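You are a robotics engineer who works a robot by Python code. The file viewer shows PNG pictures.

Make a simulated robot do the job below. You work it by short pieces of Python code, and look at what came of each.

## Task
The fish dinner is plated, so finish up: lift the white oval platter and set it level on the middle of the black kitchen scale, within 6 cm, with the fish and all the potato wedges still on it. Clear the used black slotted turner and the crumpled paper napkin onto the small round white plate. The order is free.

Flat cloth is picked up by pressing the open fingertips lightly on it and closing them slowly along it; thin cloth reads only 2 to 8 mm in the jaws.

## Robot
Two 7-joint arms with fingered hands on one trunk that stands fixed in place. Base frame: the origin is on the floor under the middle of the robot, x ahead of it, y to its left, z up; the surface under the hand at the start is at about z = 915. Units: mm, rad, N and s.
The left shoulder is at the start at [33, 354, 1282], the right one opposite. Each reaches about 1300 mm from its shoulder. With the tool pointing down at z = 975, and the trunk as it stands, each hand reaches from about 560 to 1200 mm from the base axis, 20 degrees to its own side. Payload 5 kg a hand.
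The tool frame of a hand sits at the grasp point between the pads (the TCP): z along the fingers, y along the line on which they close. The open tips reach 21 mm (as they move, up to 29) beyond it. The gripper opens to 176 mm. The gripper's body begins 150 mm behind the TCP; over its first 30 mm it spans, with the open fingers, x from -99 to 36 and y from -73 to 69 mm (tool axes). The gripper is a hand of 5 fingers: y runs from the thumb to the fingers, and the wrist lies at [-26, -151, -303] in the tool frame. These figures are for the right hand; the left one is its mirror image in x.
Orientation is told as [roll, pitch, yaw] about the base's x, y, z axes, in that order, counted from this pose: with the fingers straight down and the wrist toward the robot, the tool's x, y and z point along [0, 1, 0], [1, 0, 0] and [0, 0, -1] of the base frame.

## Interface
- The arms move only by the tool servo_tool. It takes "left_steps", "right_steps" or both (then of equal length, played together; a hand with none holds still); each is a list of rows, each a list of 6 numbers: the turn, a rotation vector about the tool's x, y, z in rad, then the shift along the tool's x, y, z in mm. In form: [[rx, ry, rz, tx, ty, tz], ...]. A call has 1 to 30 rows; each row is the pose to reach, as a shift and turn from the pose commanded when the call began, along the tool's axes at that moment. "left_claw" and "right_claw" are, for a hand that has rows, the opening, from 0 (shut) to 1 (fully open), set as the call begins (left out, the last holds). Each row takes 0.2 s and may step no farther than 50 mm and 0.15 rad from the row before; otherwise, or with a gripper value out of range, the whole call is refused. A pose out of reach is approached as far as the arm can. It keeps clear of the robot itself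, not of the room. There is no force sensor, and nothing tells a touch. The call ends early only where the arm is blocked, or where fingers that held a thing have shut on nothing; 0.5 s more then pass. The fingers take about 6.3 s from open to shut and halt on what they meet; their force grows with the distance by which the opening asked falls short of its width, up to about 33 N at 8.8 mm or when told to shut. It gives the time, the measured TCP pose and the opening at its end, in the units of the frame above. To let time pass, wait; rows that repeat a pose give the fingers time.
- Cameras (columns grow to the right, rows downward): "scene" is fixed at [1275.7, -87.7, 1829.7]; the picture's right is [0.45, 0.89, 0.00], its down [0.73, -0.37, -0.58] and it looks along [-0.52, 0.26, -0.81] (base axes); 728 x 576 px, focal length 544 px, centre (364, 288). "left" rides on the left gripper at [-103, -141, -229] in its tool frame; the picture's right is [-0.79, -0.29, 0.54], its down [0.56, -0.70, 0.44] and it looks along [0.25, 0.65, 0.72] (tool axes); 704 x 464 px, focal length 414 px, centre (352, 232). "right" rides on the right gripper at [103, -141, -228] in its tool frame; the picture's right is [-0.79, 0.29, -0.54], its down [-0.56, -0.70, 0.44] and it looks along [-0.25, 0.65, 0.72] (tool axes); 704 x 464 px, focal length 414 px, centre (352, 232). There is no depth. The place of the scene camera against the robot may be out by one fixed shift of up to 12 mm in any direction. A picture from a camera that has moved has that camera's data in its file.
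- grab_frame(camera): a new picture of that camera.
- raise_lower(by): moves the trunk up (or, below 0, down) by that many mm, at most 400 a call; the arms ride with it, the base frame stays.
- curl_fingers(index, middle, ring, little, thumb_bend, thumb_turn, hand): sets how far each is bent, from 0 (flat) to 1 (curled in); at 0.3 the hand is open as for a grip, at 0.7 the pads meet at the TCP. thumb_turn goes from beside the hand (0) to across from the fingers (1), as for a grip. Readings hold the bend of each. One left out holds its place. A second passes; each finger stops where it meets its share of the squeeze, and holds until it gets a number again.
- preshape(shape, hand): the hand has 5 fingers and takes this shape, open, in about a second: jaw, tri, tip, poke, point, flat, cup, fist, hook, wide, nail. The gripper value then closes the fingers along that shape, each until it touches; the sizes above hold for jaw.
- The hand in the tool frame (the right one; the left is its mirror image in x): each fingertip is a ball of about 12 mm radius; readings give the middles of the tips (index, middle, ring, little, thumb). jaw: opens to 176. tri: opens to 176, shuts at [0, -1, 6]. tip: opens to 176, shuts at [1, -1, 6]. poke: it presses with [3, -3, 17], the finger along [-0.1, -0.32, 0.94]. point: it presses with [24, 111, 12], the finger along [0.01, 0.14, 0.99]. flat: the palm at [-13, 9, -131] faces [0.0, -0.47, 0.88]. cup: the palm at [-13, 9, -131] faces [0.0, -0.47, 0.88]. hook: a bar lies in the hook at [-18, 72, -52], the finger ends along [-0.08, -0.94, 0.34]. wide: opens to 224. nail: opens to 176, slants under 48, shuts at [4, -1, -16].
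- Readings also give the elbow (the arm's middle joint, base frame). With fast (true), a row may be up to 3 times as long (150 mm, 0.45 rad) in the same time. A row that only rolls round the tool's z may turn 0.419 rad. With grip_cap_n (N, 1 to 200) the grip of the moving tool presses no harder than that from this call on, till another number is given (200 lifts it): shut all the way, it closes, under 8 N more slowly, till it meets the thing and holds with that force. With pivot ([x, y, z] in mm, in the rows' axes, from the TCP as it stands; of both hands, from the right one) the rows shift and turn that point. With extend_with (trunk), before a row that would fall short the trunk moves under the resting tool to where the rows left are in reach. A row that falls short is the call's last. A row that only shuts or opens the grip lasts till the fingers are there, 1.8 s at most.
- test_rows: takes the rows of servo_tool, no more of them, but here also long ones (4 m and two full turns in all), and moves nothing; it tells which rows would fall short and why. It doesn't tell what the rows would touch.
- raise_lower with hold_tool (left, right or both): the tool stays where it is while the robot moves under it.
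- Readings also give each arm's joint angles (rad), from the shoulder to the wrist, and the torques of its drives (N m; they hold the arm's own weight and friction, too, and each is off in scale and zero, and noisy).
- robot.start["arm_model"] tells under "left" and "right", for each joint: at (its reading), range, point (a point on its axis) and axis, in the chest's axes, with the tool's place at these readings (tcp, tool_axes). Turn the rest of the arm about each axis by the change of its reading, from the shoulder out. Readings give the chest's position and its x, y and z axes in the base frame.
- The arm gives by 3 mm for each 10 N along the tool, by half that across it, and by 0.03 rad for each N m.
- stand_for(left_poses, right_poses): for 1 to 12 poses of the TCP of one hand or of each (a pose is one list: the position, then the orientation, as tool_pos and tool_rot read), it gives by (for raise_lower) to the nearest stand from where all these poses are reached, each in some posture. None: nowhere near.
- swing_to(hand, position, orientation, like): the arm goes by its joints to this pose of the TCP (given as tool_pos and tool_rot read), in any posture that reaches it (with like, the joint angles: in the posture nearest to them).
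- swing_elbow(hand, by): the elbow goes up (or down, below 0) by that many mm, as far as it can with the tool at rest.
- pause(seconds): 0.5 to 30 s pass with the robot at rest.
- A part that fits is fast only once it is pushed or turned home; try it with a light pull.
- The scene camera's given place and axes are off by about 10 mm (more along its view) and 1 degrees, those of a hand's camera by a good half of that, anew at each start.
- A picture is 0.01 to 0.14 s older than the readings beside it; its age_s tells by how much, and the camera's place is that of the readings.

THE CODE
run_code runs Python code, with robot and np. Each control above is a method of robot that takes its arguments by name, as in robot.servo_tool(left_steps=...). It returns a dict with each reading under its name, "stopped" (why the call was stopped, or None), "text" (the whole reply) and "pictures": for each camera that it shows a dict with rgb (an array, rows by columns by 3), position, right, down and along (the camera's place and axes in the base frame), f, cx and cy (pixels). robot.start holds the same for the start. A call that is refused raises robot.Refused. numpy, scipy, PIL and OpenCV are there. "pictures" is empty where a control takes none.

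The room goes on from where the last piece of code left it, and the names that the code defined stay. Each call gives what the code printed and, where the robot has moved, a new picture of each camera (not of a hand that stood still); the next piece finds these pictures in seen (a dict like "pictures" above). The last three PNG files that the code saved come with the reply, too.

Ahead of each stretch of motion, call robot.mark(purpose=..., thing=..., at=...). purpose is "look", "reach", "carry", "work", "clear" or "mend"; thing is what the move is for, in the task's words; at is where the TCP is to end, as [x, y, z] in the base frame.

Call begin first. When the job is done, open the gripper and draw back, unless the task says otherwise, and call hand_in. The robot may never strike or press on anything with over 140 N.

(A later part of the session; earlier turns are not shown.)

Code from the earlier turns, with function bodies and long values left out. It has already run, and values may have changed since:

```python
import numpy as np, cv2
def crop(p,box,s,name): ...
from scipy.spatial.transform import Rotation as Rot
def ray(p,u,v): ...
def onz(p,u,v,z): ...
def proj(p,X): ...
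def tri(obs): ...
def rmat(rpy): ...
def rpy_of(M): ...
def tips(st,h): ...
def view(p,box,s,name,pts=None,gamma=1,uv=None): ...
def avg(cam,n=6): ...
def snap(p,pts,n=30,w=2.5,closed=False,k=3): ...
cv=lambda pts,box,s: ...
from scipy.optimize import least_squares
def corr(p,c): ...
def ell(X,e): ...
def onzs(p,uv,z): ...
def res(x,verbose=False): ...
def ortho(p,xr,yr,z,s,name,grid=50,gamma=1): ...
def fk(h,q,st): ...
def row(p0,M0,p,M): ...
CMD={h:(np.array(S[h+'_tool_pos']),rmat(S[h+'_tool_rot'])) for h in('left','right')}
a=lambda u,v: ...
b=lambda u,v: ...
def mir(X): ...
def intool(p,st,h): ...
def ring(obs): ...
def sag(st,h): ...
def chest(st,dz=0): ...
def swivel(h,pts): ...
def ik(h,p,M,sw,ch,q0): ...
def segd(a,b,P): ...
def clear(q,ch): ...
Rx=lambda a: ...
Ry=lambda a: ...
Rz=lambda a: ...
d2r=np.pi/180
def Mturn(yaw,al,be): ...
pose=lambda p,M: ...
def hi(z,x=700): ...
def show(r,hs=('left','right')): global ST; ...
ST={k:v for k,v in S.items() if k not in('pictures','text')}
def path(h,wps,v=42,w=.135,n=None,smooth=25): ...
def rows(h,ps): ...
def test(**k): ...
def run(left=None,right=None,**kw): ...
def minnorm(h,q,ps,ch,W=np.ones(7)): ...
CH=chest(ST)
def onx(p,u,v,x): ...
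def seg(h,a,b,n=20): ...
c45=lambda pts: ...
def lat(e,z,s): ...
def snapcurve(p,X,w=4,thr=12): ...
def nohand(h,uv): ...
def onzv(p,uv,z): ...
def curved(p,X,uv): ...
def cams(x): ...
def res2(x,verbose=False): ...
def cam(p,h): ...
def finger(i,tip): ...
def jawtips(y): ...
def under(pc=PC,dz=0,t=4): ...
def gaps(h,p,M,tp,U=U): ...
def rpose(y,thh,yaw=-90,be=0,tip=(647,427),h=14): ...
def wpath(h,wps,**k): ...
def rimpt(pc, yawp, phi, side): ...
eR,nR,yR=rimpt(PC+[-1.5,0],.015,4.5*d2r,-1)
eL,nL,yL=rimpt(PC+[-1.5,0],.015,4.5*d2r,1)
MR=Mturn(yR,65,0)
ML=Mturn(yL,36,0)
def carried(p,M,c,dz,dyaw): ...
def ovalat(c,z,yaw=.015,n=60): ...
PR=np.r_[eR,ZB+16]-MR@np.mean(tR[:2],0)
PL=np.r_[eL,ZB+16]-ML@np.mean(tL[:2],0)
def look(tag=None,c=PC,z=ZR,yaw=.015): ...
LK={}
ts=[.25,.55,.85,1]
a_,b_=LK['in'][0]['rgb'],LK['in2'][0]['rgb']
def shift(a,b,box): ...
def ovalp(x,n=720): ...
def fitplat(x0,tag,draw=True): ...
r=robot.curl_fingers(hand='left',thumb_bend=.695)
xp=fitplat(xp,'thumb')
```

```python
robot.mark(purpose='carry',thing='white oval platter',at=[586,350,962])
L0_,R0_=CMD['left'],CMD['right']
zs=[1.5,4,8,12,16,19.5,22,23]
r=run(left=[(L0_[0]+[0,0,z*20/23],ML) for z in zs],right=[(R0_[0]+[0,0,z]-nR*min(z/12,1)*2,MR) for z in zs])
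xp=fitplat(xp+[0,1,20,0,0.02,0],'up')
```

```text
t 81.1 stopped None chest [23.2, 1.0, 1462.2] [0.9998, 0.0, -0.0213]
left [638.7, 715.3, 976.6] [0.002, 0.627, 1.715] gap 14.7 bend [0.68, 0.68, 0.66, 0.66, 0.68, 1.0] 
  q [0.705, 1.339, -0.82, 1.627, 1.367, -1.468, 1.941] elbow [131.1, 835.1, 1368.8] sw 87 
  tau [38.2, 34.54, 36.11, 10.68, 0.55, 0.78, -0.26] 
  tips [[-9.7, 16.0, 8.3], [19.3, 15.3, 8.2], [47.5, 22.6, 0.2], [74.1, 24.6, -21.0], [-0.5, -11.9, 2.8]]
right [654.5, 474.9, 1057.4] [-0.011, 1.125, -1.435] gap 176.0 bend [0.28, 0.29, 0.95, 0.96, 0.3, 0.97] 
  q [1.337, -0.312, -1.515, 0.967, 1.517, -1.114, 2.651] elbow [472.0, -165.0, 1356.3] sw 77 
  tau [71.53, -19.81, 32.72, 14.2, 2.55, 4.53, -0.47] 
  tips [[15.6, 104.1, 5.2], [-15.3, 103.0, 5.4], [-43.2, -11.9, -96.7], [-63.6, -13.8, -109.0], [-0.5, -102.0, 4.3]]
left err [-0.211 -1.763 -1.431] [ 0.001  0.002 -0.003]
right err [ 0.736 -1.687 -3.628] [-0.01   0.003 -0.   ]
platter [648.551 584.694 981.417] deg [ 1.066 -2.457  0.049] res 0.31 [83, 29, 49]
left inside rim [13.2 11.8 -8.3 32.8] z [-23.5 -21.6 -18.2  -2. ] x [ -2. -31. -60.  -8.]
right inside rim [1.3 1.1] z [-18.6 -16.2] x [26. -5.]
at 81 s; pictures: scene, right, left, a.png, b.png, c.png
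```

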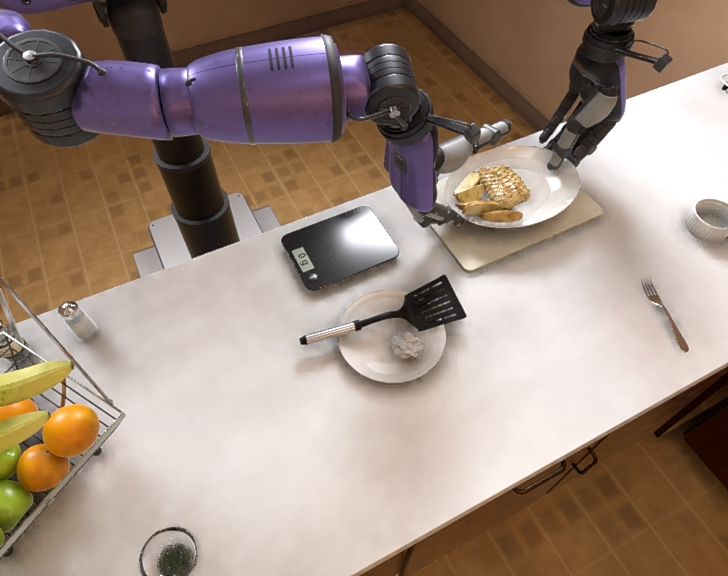

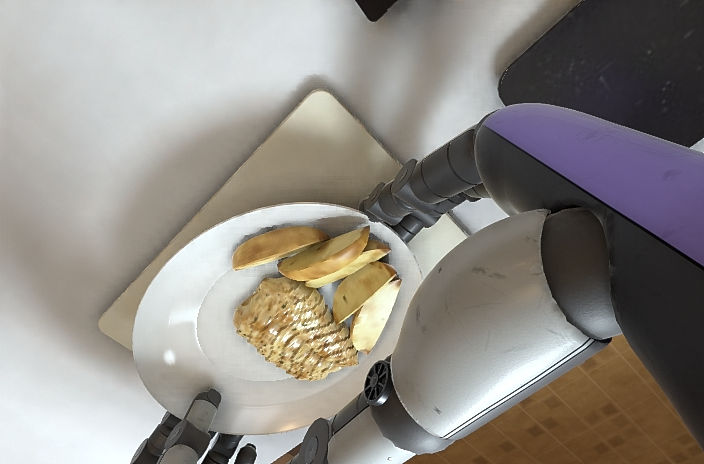

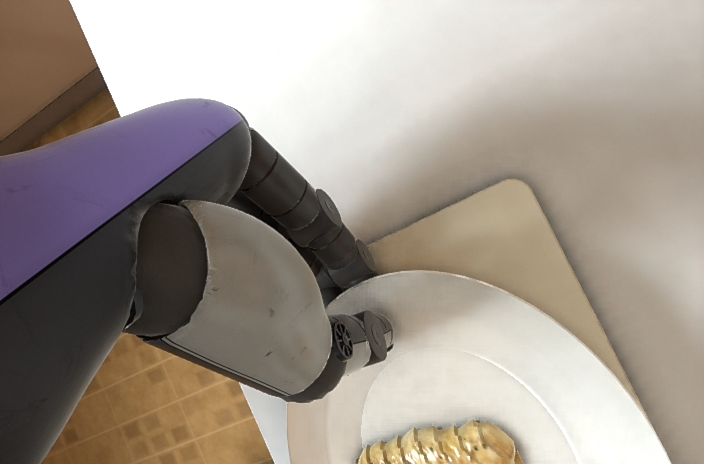

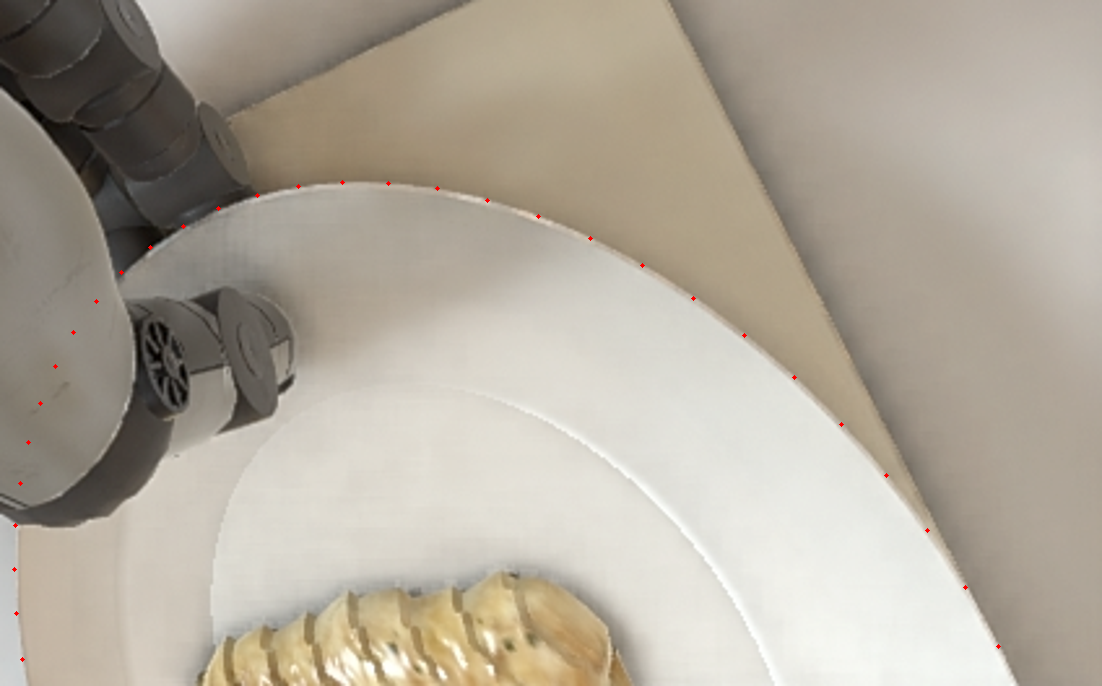

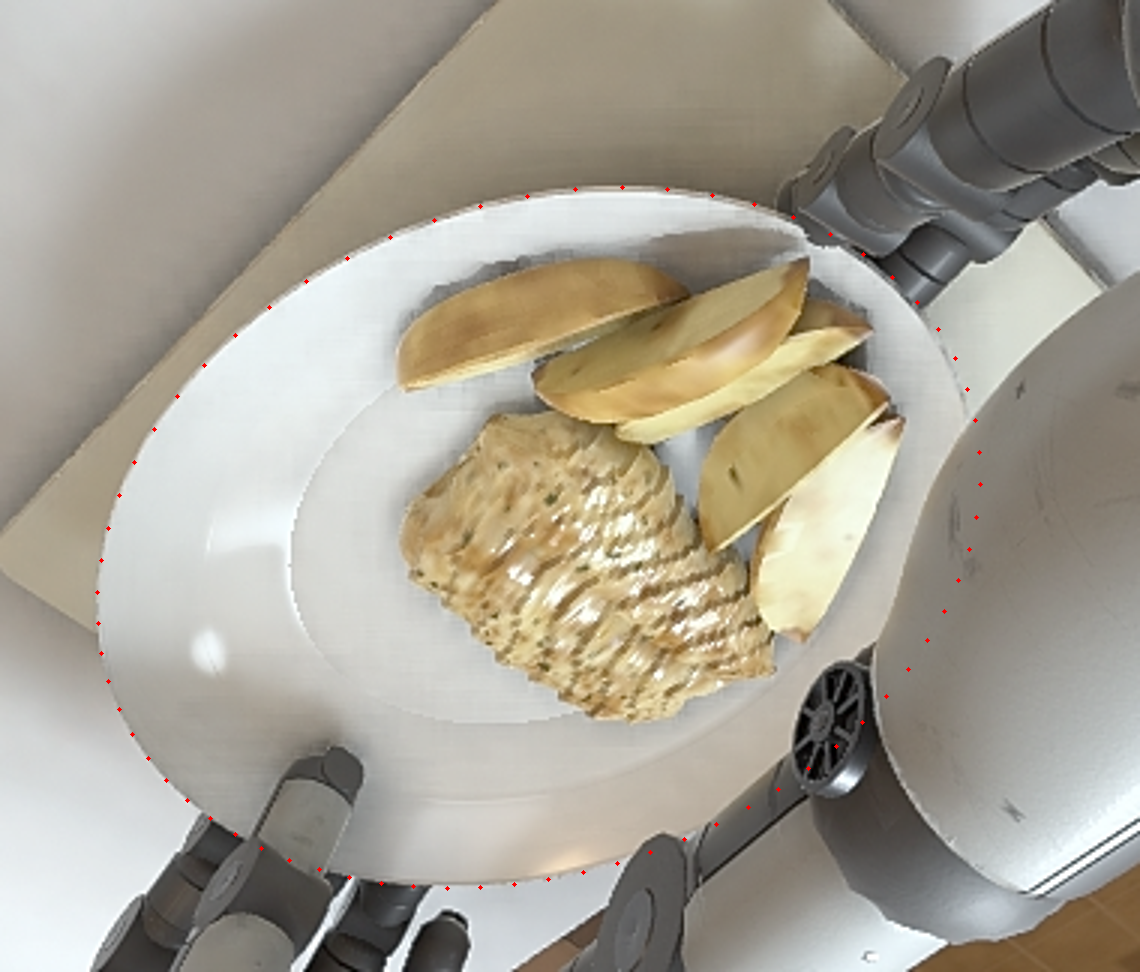

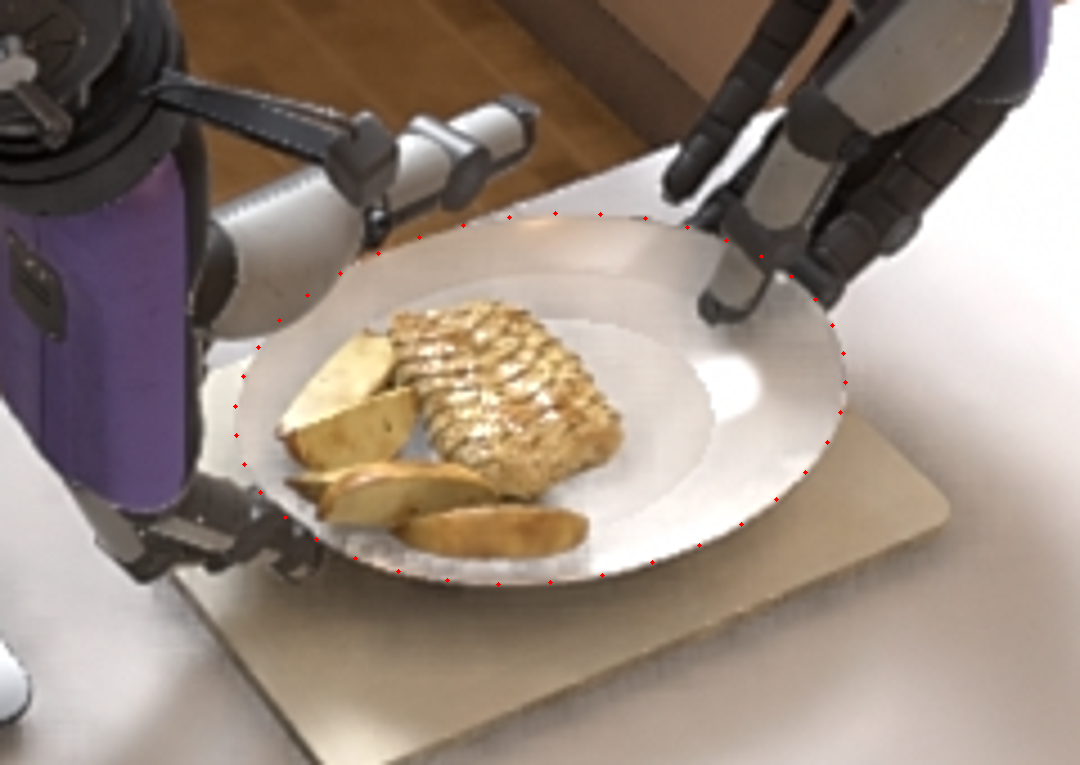

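```python
L1_,R1_=CMD['left'],CMD['right'];D=np.array([597-xp[0],219-xp[1]])
sst=lambda t:(lambda u:u*u*(3-2*u))(np.clip(t,0,1))
off=lambda t:np.array([D[0]*(1-(1-min(t/.8,1))**1.6),D[1]*t,6*sst(t/.2)])
def cp(ts): return dict(left=[(L1_[0]+off(t),ML) for t in ts],right=[(R1_[0]+off(t)+[0,0,3*sst(t/.2)],MR) for t in ts])
t1=np.cumsum([3,7,11,13,13,11,7,3])/abs(D[1])
print(test(**cp(np.linspace(0,1,25)[1:]))[:40])
r=run(**cp(t1))
xp0=xp.copy();xp=fitplat(xp0+np.r_[off(t1[-1])+[0,0,1.5],0,0,0],'c1')
```

```text
every row is in reach
left fingertips at
t 83.2 stopped None chest [23.4, 0.7, 1461.8] [0.9998, 0.0, -0.0215]
left [620.7, 648.0, 981.1] [0.004, 0.624, 1.715] gap 15.1 bend [0.68, 0.69, 0.66, 0.66, 0.68, 1.0] 
  q [0.707, 1.347, -0.846, 1.785, 1.353, -1.477, 2.096] elbow [130.1, 835.3, 1373.0] sw 88 
  tau [36.5, 31.58, 37.0, 9.01, 0.41, 0.59, -0.4] 
  tips [[-9.7, 16.0, 8.3], [18.7, 14.7, 7.4], [47.5, 22.6, 0.2], [74.1, 24.6, -21.0], [-0.5, -11.9, 2.8]]
right [636.7, 407.2, 1067.6] [-0.007, 1.126, -1.432] gap 175.9 bend [0.28, 0.3, 0.95, 0.96, 0.3, 0.97] 
  q [1.361, -0.136, -1.545, 1.248, 1.506, -1.101, 2.77] elbow [499.1, -248.1, 1358.3] sw 80 
  tau [69.6, -14.93, 37.66, 11.48, 1.96, 4.52, -0.45] 
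  tips [[15.9, 103.3, 4.5], [-14.8, 99.9, 7.3], [-43.2, -11.9, -96.7], [-63.6, -13.8, -109.0], [-0.5, -102.0, 4.3]]
left err [-0.422 -1.063 -2.846] [ 0.004  0.004 -0.004]
right err [ 0.726 -1.387 -2.301] [-0.009  0.002 -0.001]
platter [629.535 518.528 987.248] deg [-0.622  0.104 -0.106] res 0.22 [94, 25, 54]
left inside rim [13.7 13.1 -6.9 34.1] z [-20.8 -19.3 -17.9  -0.2] x [ -1. -29. -59.  -7.]
right inside rim [-0.6  3.4] z [-16.4 -14.6] x [29. -2.]
at 83 s; pictures: scene, right, left, a.png, b.png, c.png
```

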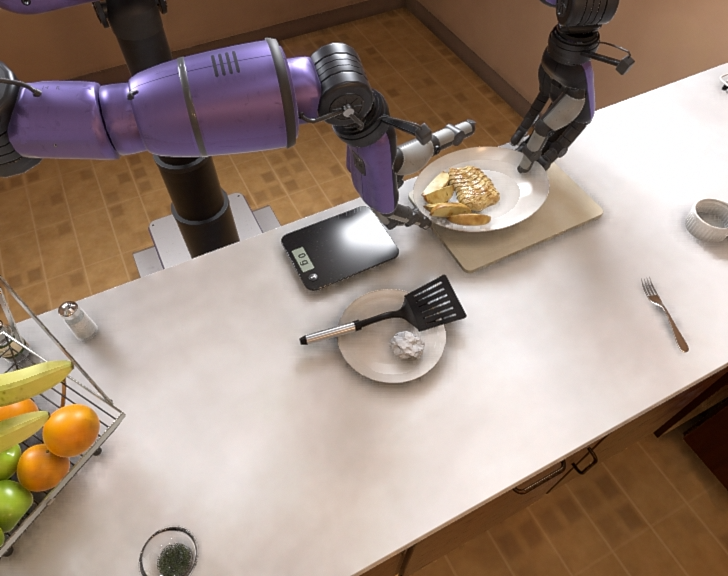

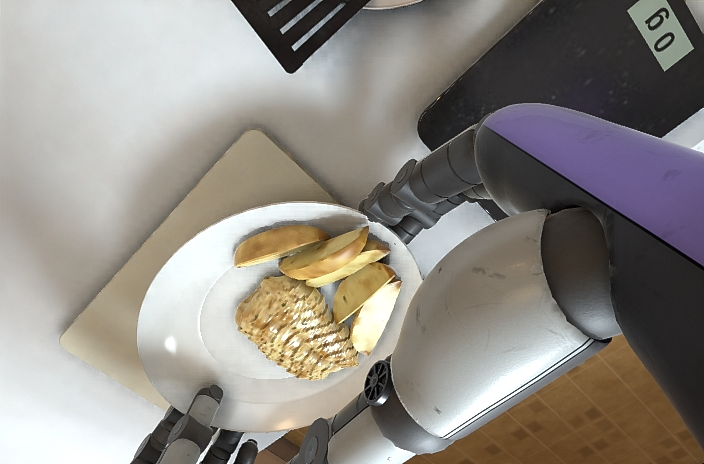

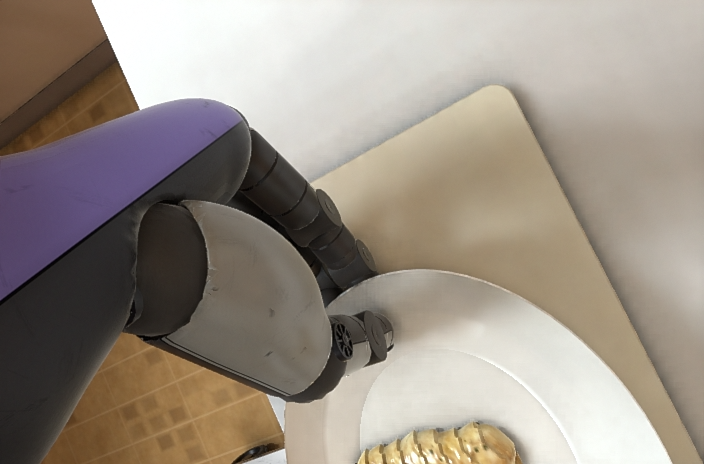

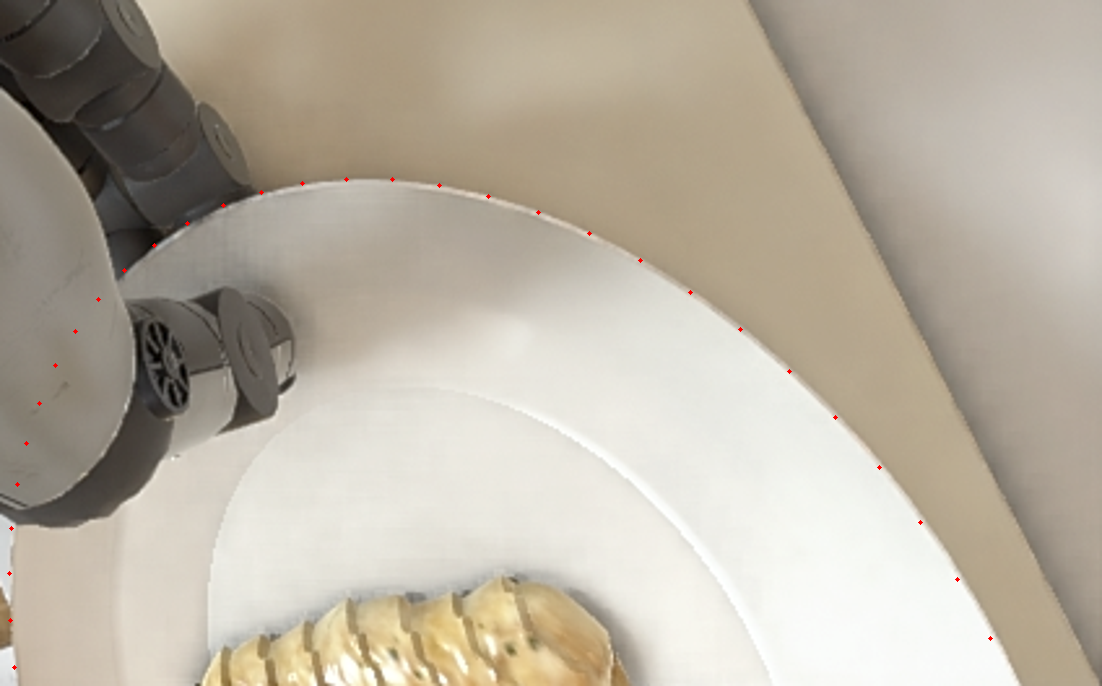

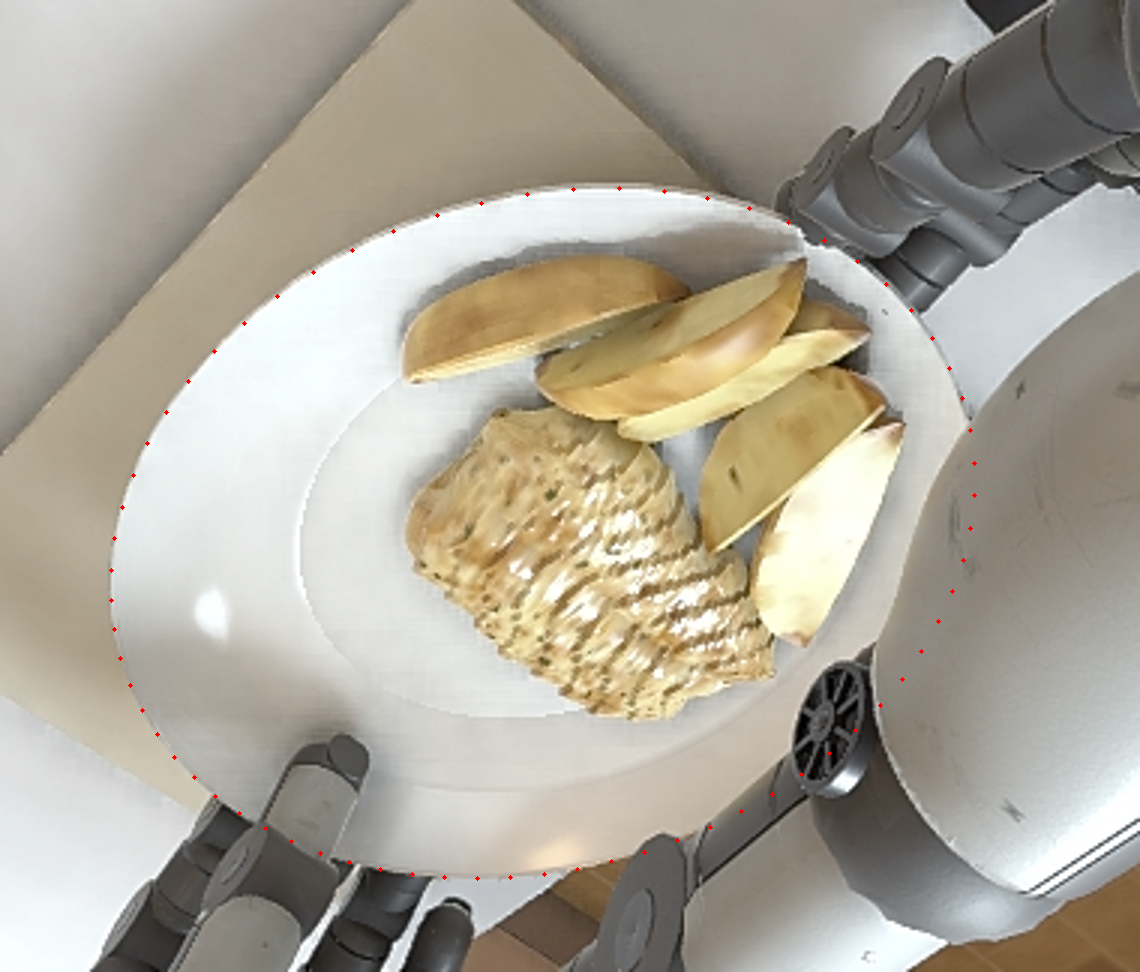

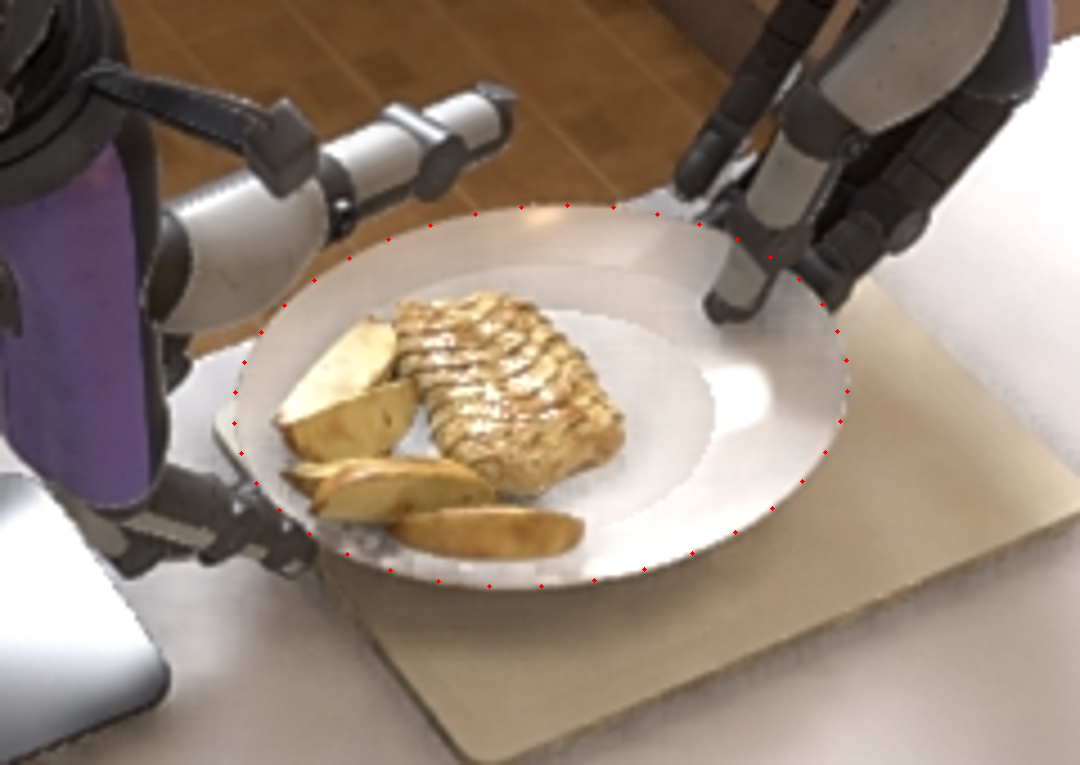

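```python
L2_,R2_=CMD['left'],CMD['right'];c2=np.r_[xp[:2],0];xp2=xp.copy();D2=np.r_[597,219,0]-c2
def mv(P_,t,yaw,dz=0):
    Rr=Rz(yaw*d2r);return c2+D2*t+[0,0,dz]+Rr@(P_[0]-c2),Rr@P_[1]
st_=np.r_[3,7,11,14,[16]*14,14,11,7,3];t2=np.cumsum(st_)/st_.sum()
for Y in(0,4,7):
    q,ql=ST['right_joint angles'],ST['left_joint angles'];o=[]
    for t in t2[1::2]:
        yw=Y*(1-(1-t)**2);q=minnorm('right',q,[mv(R2_,t,yw)],CH);ql=minnorm('left',ql,[mv(L2_,t,yw)],CH);o.append([q[6],clear(q,CH)[1],ql[3],ql[5],ql[6]])
    print(Y);print(np.array(o).T.round(2))
```

```text
0
[[  2.78   2.8    2.81   2.82   2.83   2.83   2.83   2.81   2.8    2.78   2.78]
 [191.   181.   170.   163.   158.   155.   153.   152.   151.   150.   150.  ]
 [  1.81   1.85   1.9    1.94   1.99   2.02   2.06   2.08   2.11   2.12   2.13]
 [ -1.48  -1.49  -1.51  -1.54  -1.57  -1.6   -1.63  -1.66  -1.69  -1.72  -1.73]
 [  2.12   2.17   2.24   2.3    2.37   2.43   2.49   2.56   2.62   2.66   2.68]]
4
[[  2.77   2.77   2.76   2.75   2.74   2.73   2.71   2.69   2.67   2.66   2.65]
 [191.   181.   170.   162.   155.   150.   146.   143.   141.   139.   138.  ]
 [  1.81   1.86   1.91   1.96   2.01   2.05   2.08   2.11   2.14   2.15   2.16]
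 [ -1.48  -1.49  -1.51  -1.53  -1.56  -1.59  -1.62  -1.66  -1.69  -1.72  -1.73]
 [  2.12   2.19   2.27   2.35   2.43   2.5    2.57   2.64   2.71   2.75   2.77]]
7
[[  2.76   2.74   2.72   2.69   2.67   2.65   2.63   2.61   2.58   2.57   2.56]
 [191.   181.   170.   161.   153.   147.   142.   137.   133.   131.   130.  ]
 [  1.81   1.86   1.92   1.98   2.03   2.07   2.11   2.14   2.16   2.18   2.18]
 [ -1.48  -1.49  -1.5   -1.53  -1.55  -1.59  -1.62  -1.66  -1.69  -1.72  -1.73]
 [  2.13   2.2    2.3    2.39   2.48   2.56   2.63   2.71   2.77   2.82   2.84]]
at 83 s; pictures: none, as the robot has not moved
```

```python
yw=lambda t:3*(1-(1-t)**2.5)
r=run(left=[mv(L2_,t,yw(t),-3*sst((t-.7)/.3)) for t in t2],right=[mv(R2_,t,yw(t),-5*sst((t-.7)/.3)) for t in t2]);print(clear(ST['right_joint angles'],CH))
xp=fitplat([597,219,983,0,0,.05],'c2');print(tips(ST,'left'),tips(ST,'right')[:2])
```

```text
t 87.9 stopped None chest [23.0, -0.1, 1465.3] [0.9998, 0.0, -0.0213]
left [579.8, 348.9, 977.8] [0.005, 0.624, 1.77] gap 15.3 bend [0.68, 0.69, 0.66, 0.66, 0.68, 1.0] 
  q [0.766, 0.997, -0.927, 2.142, 1.169, -1.735, 2.742] elbow [242.3, 757.9, 1265.1] sw 72 
  tau [37.57, 12.29, 30.99, 16.15, 0.27, 1.36, -0.6] 
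  tips [[-12.9, 14.3, 8.4], [20.4, 13.7, 8.7], [47.5, 22.6, 0.2], [74.1, 24.6, -21.0], [-1.4, -14.8, 4.1]]
right [610.3, 106.1, 1062.2] [-0.011, 1.127, -1.39] gap 176.0 bend [0.28, 0.3, 0.95, 0.96, 0.3, 0.97] 
  q [1.328, 0.464, -1.529, 1.82, 1.534, -1.119, 2.684] elbow [474.1, -544.8, 1354.3] sw 83 
  tau [68.46, -9.11, 39.46, 13.19, 2.49, 4.91, -0.48] 
  tips [[15.0, 103.2, 5.0], [-14.8, 100.3, 7.2], [-43.2, -11.9, -96.7], [-63.6, -13.8, -109.0], [-0.5, -102.0, 4.3]]
left err [-1.967 -0.016 -3.146] [ 0.003  0.005 -0.002]
right err [ 1.115 -3.446 -2.701] [-0.008  0.003 -0.008]
[301, 137, 226]
platter [598.846 217.963 983.923] deg [ 0.211 -0.101  3.499] res 0.16 [86, 26, 45]
left inside rim [ 12.7  11.3 -10.2  34.6] z [-21.9 -21.5 -19.7  -1.2] x [  1. -32. -61.  -8.]
right inside rim [-0.4  2. ] z [-16.6 -14.8] x [24. -6.]
[[591.086 357.972 962.575]
 [558.555 350.829 962.818]
 [529.605 357.5   964.626]
 [500.848 366.066 980.77 ]
 [584.004 335.047 983.114]] [[632.13   69.787 966.78 ]
 [602.265  67.312 968.595]]
at 88 s; pictures: scene, right, left, a.png, b.png, c.png
```

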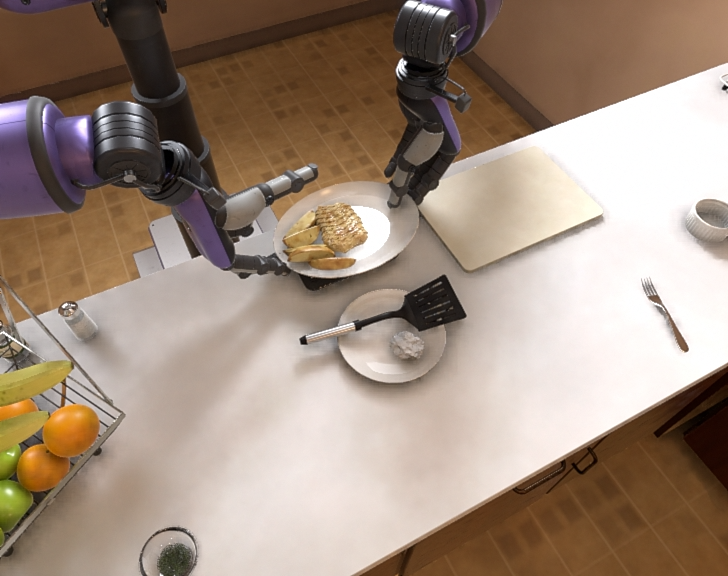

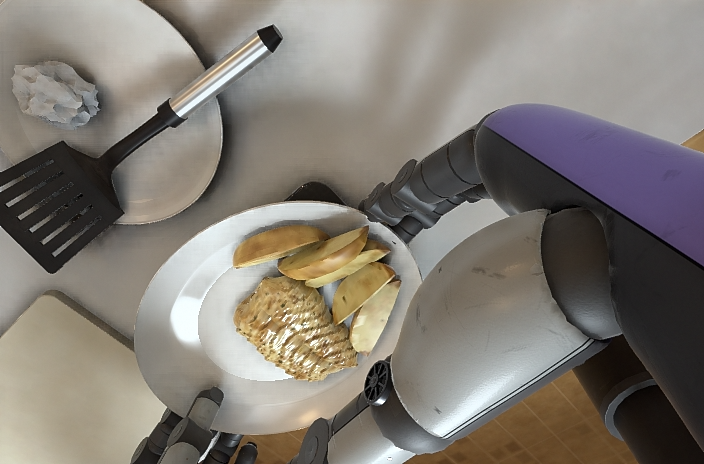

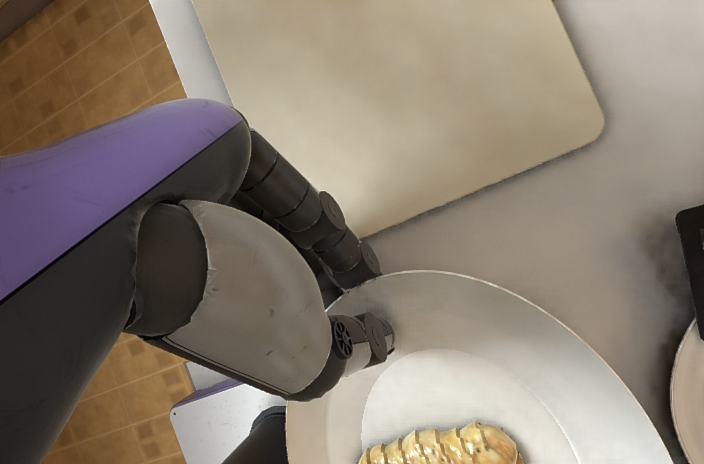

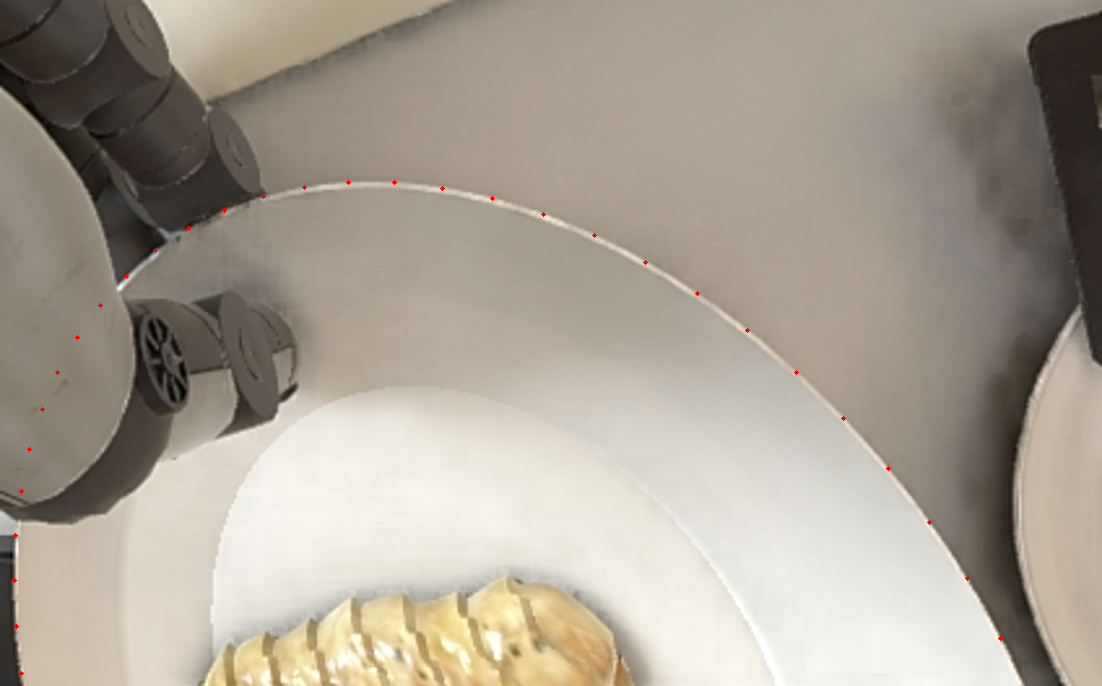

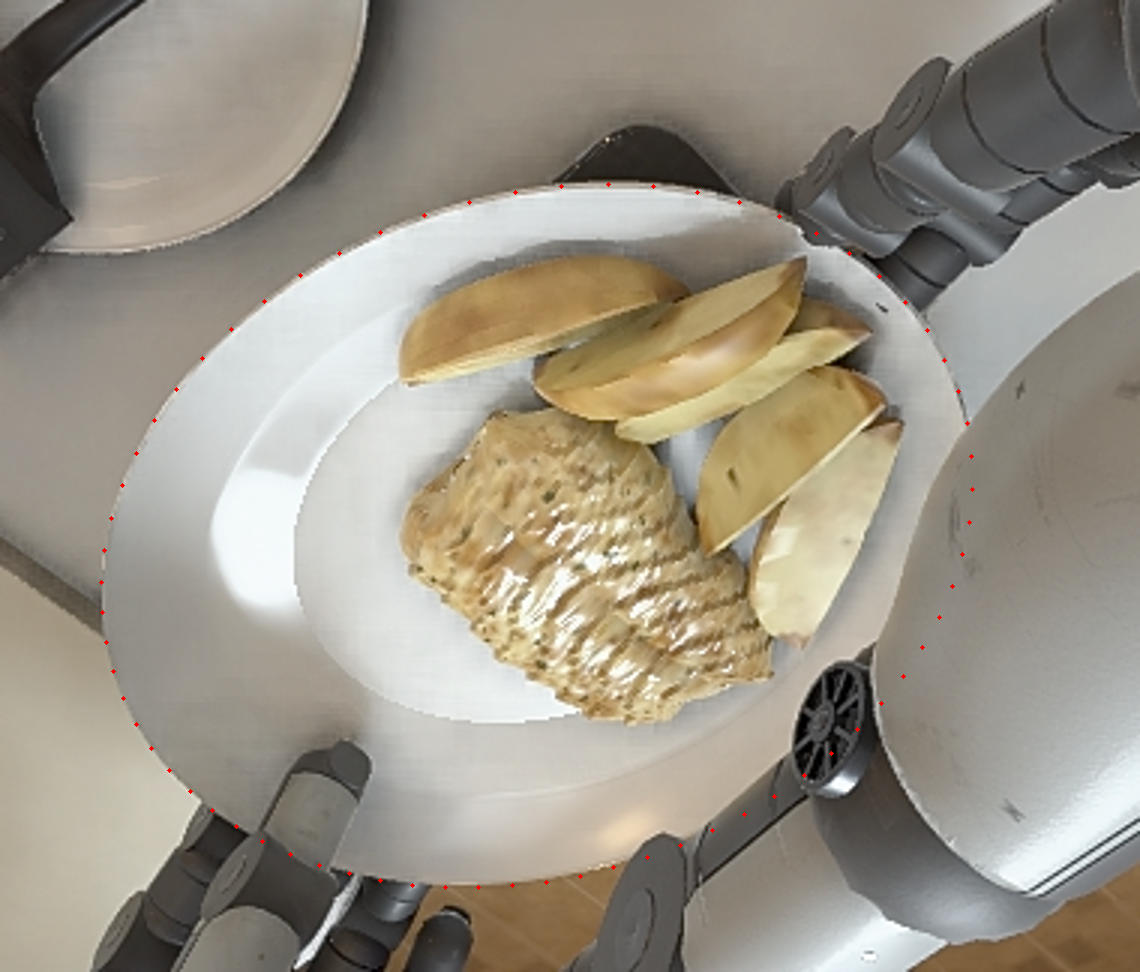

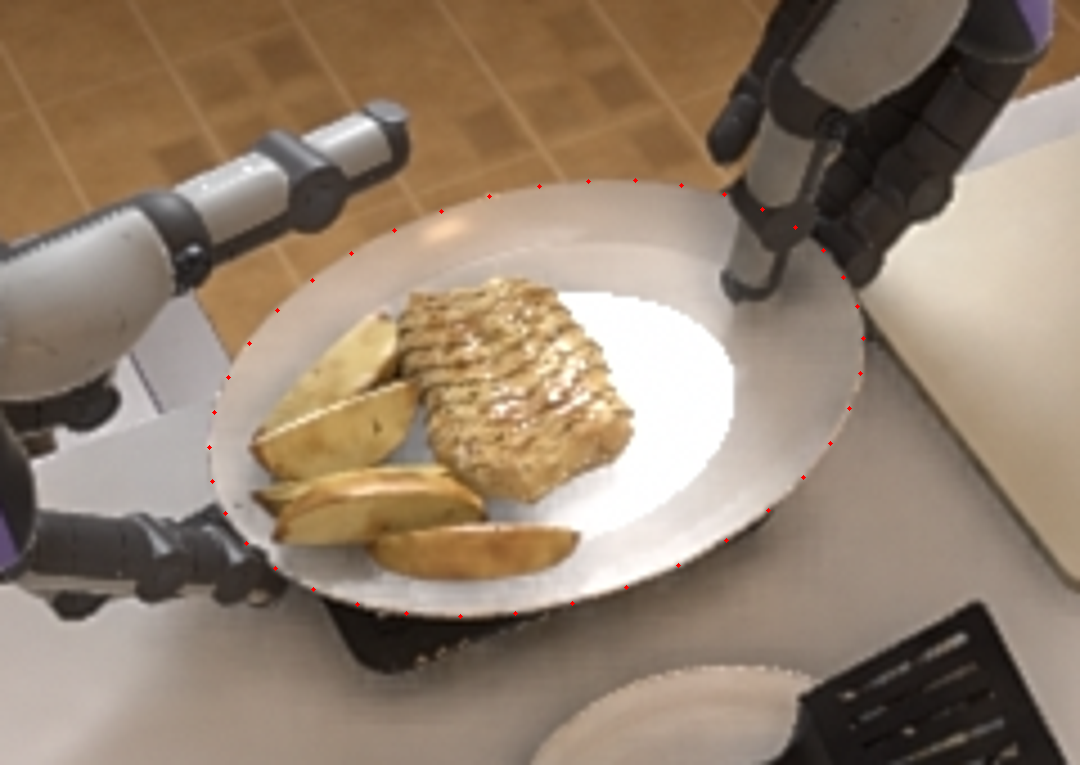

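```python
L3_,R3_=CMD['left'],CMD['right'];nL3,nR3=Rz(3*d2r)@nL,Rz(3*d2r)@nR
zs=np.array([1.5,4.5,8,11.5,14.5,17,19,20.5,21.5]);sh=lambda z:np.array([-2.5,3.5,0])*sst(z/12)
r=run(left=[(L3_[0]+sh(z)-[0,0,z],L3_[1]) for z in zs],right=[(R3_[0]+sh(z)-[0,0,z+2.5*sst((z-15)/6.5)]+nR3*2*sst((z-18)/3.5),R3_[1]) for z in zs])
xp=fitplat(xp+[-2.5,3,-18.5,0,0,0],'down');print(tips(ST,'left'),tips(ST,'right')[:2])
```

```text
t 90.1 stopped None chest [22.9, -1.2, 1462.0] [0.9998, 0.0, -0.0212]
left [576.4, 351.5, 958.9] [0.008, 0.626, 1.771] gap 15.3 bend [0.68, 0.69, 0.66, 0.66, 0.68, 1.0] 
  q [0.752, 1.007, -0.955, 2.131, 1.15, -1.693, 2.733] elbow [236.1, 757.7, 1262.7] sw 74 
  tau [37.1, 11.89, 31.4, 18.05, 0.29, 1.07, -0.6] 
  tips [[-12.8, 12.8, 7.5], [20.4, 13.7, 8.7], [47.5, 22.6, 0.2], [74.1, 24.6, -21.0], [-0.8, -14.6, 5.2]]
right [606.7, 111.2, 1039.9] [-0.01, 1.128, -1.384] gap 175.1 bend [0.29, 0.31, 0.95, 0.96, 0.3, 0.97] 
  q [1.302, 0.457, -1.539, 1.81, 1.51, -1.103, 2.677] elbow [468.3, -540.4, 1337.3] sw 83 
  tau [65.1, -6.19, 35.84, 11.96, 1.98, 3.74, -0.46] 
  tips [[16.5, 101.6, 4.8], [-14.5, 99.3, 6.7], [-43.2, -11.9, -96.7], [-63.6, -13.8, -109.0], [-0.5, -102.0, 4.3]]
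left err [-2.867 -0.916 -0.546] [ 0.001  0.007 -0.003]
right err [-0.379  0.114 -1.001] [-0.007  0.003 -0.003]
platter [596.023 221.289 964.232] deg [ 0.022 -0.05   3.235] res 0.3 [86, 29, 40]
left inside rim [ 14.   11.6 -10.2  35.6] z [-19.  -20.3 -18.4  -1. ] x [ -1. -33. -62.  -9.]
right inside rim [1.9 3.9] z [-18.2 -16.8] x [26. -5.]
[[587.708 359.834 945.24 ]
 [555.127 353.408 943.955]
 [526.186 360.106 945.804]
 [497.467 368.733 961.984]
 [580.103 337.066 963.235]] [[630.116  75.888 945.971]
 [599.189  72.508 947.368]]
at 90 s; pictures: scene, right, left, a.png, b.png, c.png
```

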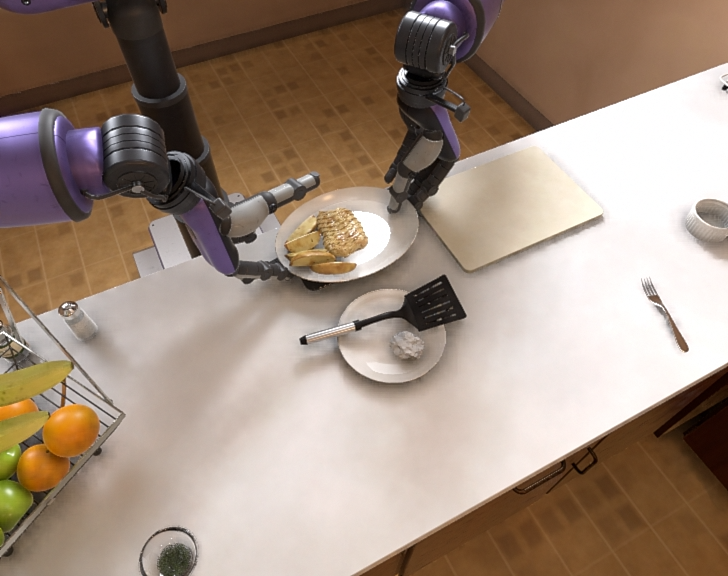

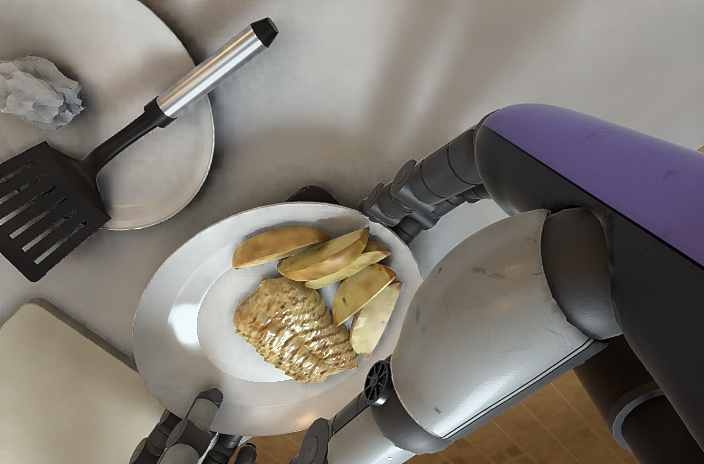

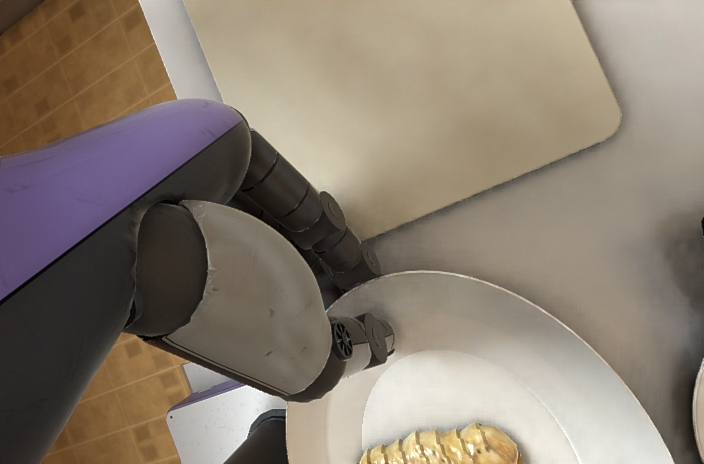

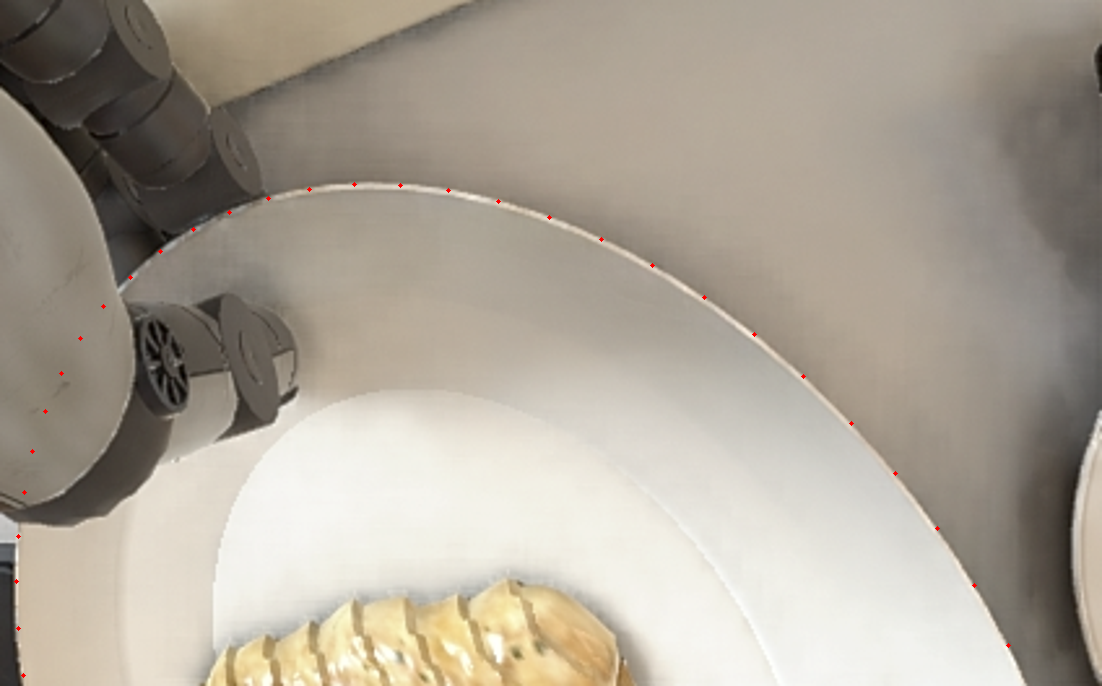

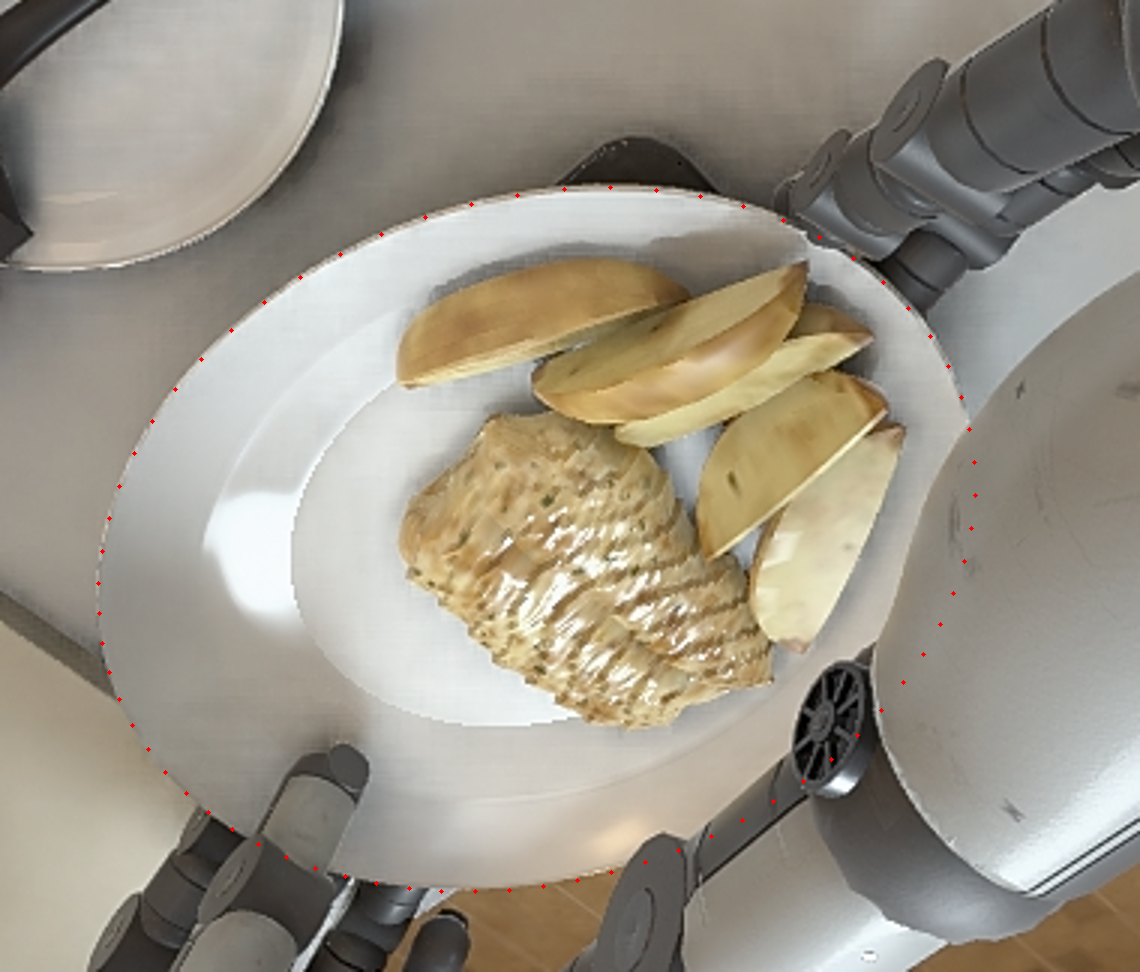

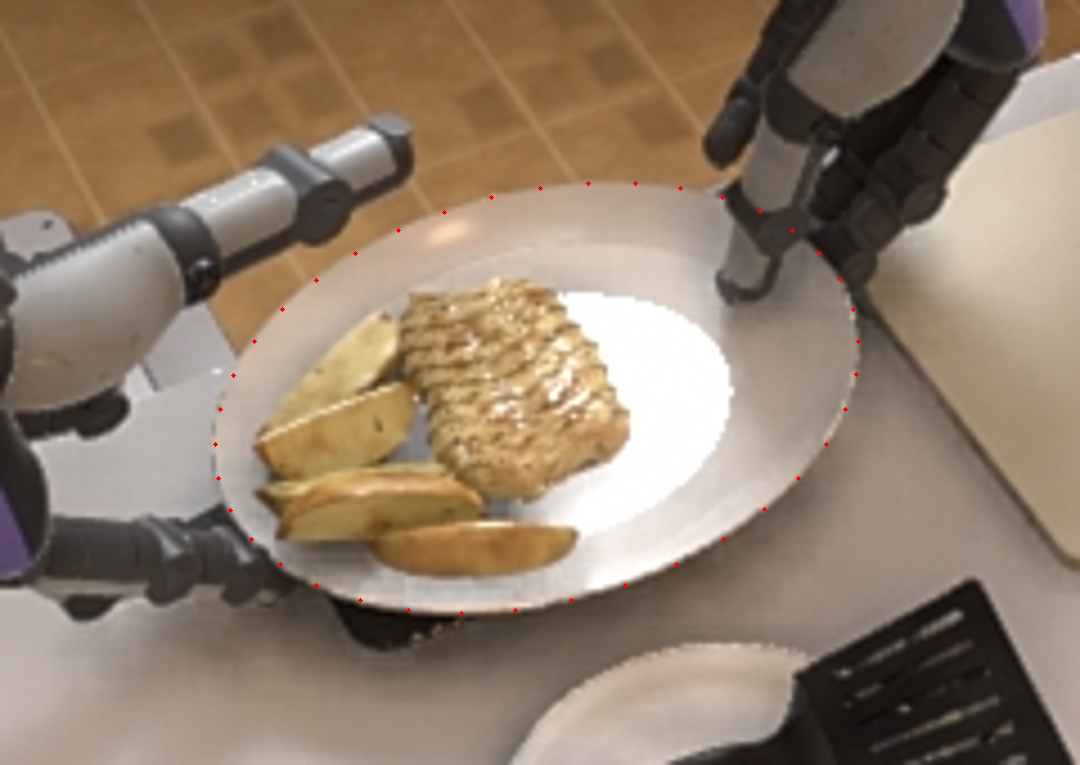

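```python
L4_,R4_=CMD['left'],CMD['right']
robot.mark(purpose='clear',thing='white oval platter',at=[float(v) for v in (L4_[0]+nL3*110+[0,0,130]).round()])
lo_=[(2,-1),(6,-1.5),(13,.5),(23,3.5),(35,8),(50,20),(66,42),(82,70),(96,100),(106,121),(110,130)]
ro_=[(2,-1.5,0),(6,-3,0),(13,-3,0),(22,-2,0),(31,2,1),(40,14,5),(47,36,12),(52,64,21),(56,92,30),(59,112,37),(60,120,40)]
pl_=[(L4_[0]+nL3*d+[0,0,z],L4_[1]) for d,z in lo_];pr_=[(R4_[0]+nR3*d+[-x,0,z],R4_[1]) for d,z,x in ro_]
q=ST['right_joint angles'];cl_=[]
for p in pr_: q=minnorm('right',q,[p],CH);cl_.append(min(clear(q,CH)))
print(cl_,test(left=pl_,right=pr_)[:60]);assert min(cl_)>110
r=robot.curl_fingers(hand='left',thumb_bend=.42);print(r['left_fingertips'])
assert r['left_fingertips'][4][1]<-45
r=run(left=pl_,right=pr_);print(clear(ST['right_joint angles'],CH))
xp=fitplat(xp,'free')
```

```text
[132, 131, 129, 127, 126, 129, 140, 157, 176, 191, 197] every row is in reach
left fingertips at the last pose, as n
[[-11.2, 12.0, 7.5], [21.0, 12.3, 8.0], [47.5, 22.6, 0.2], [74.1, 24.6, -21.0], [8.5, -72.2, 6.0]]
t 94.2 stopped None chest [22.6, -1.4, 1461.9] [0.9998, 0.0, -0.021]
left [558.2, 458.6, 1089.0] [0.002, 0.627, 1.773] gap 74.9 bend [0.7, 0.7, 0.66, 0.66, 0.48, 1.0] 
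  q [0.819, 1.258, -0.784, 2.192, 1.407, -1.744, 2.599] elbow [170.6, 818.7, 1356.9] sw 78 
  tau [30.48, 19.36, 31.45, 6.07, -0.8, -0.27, -0.44] 
  tips [[-11.3, 12.4, 6.4], [18.5, 11.8, 6.8], [47.5, 22.6, 0.2], [74.1, 24.6, -21.0], [8.2, -75.1, 4.5]]
right [579.9, 52.2, 1160.9] [-0.007, 1.132, -1.386] gap 173.4 bend [0.31, 0.3, 0.95, 0.96, 0.3, 0.97] 
  q [1.426, 0.595, -1.45, 1.988, 1.648, -1.203, 2.731] elbow [449.9, -603.1, 1403.9] sw 83 
  tau [61.78, -1.35, 34.23, 8.27, 1.69, 2.61, -0.25] 
  tips [[15.2, 99.7, 6.0], [-15.2, 100.2, 7.8], [-43.2, -11.9, -96.7], [-63.6, -13.8, -109.0], [-0.5, -102.0, 4.3]]
left err [ 0.608 -1.659 -0.446] [0.001 0.002 0.003]
right err [ 0.998 -0.062 -0.001] [-0.003  0.002 -0.007]
[361, 197, 218]
platter [598.384 219.333 968.416] deg [-0.191 -1.498  3.558] res 0.41 [101, 31, 113]
left inside rim [ -96.3  -96.  -113.4  -25.8] z [109.3 110.1 110.  162.2] x [-12. -42. -72. -20.]
right inside rim [-48.1 -55.4] z [99.2 98.8] x [ -7. -37.]
at 94 s; pictures: scene, right, left, a.png, b.png, c.png
```

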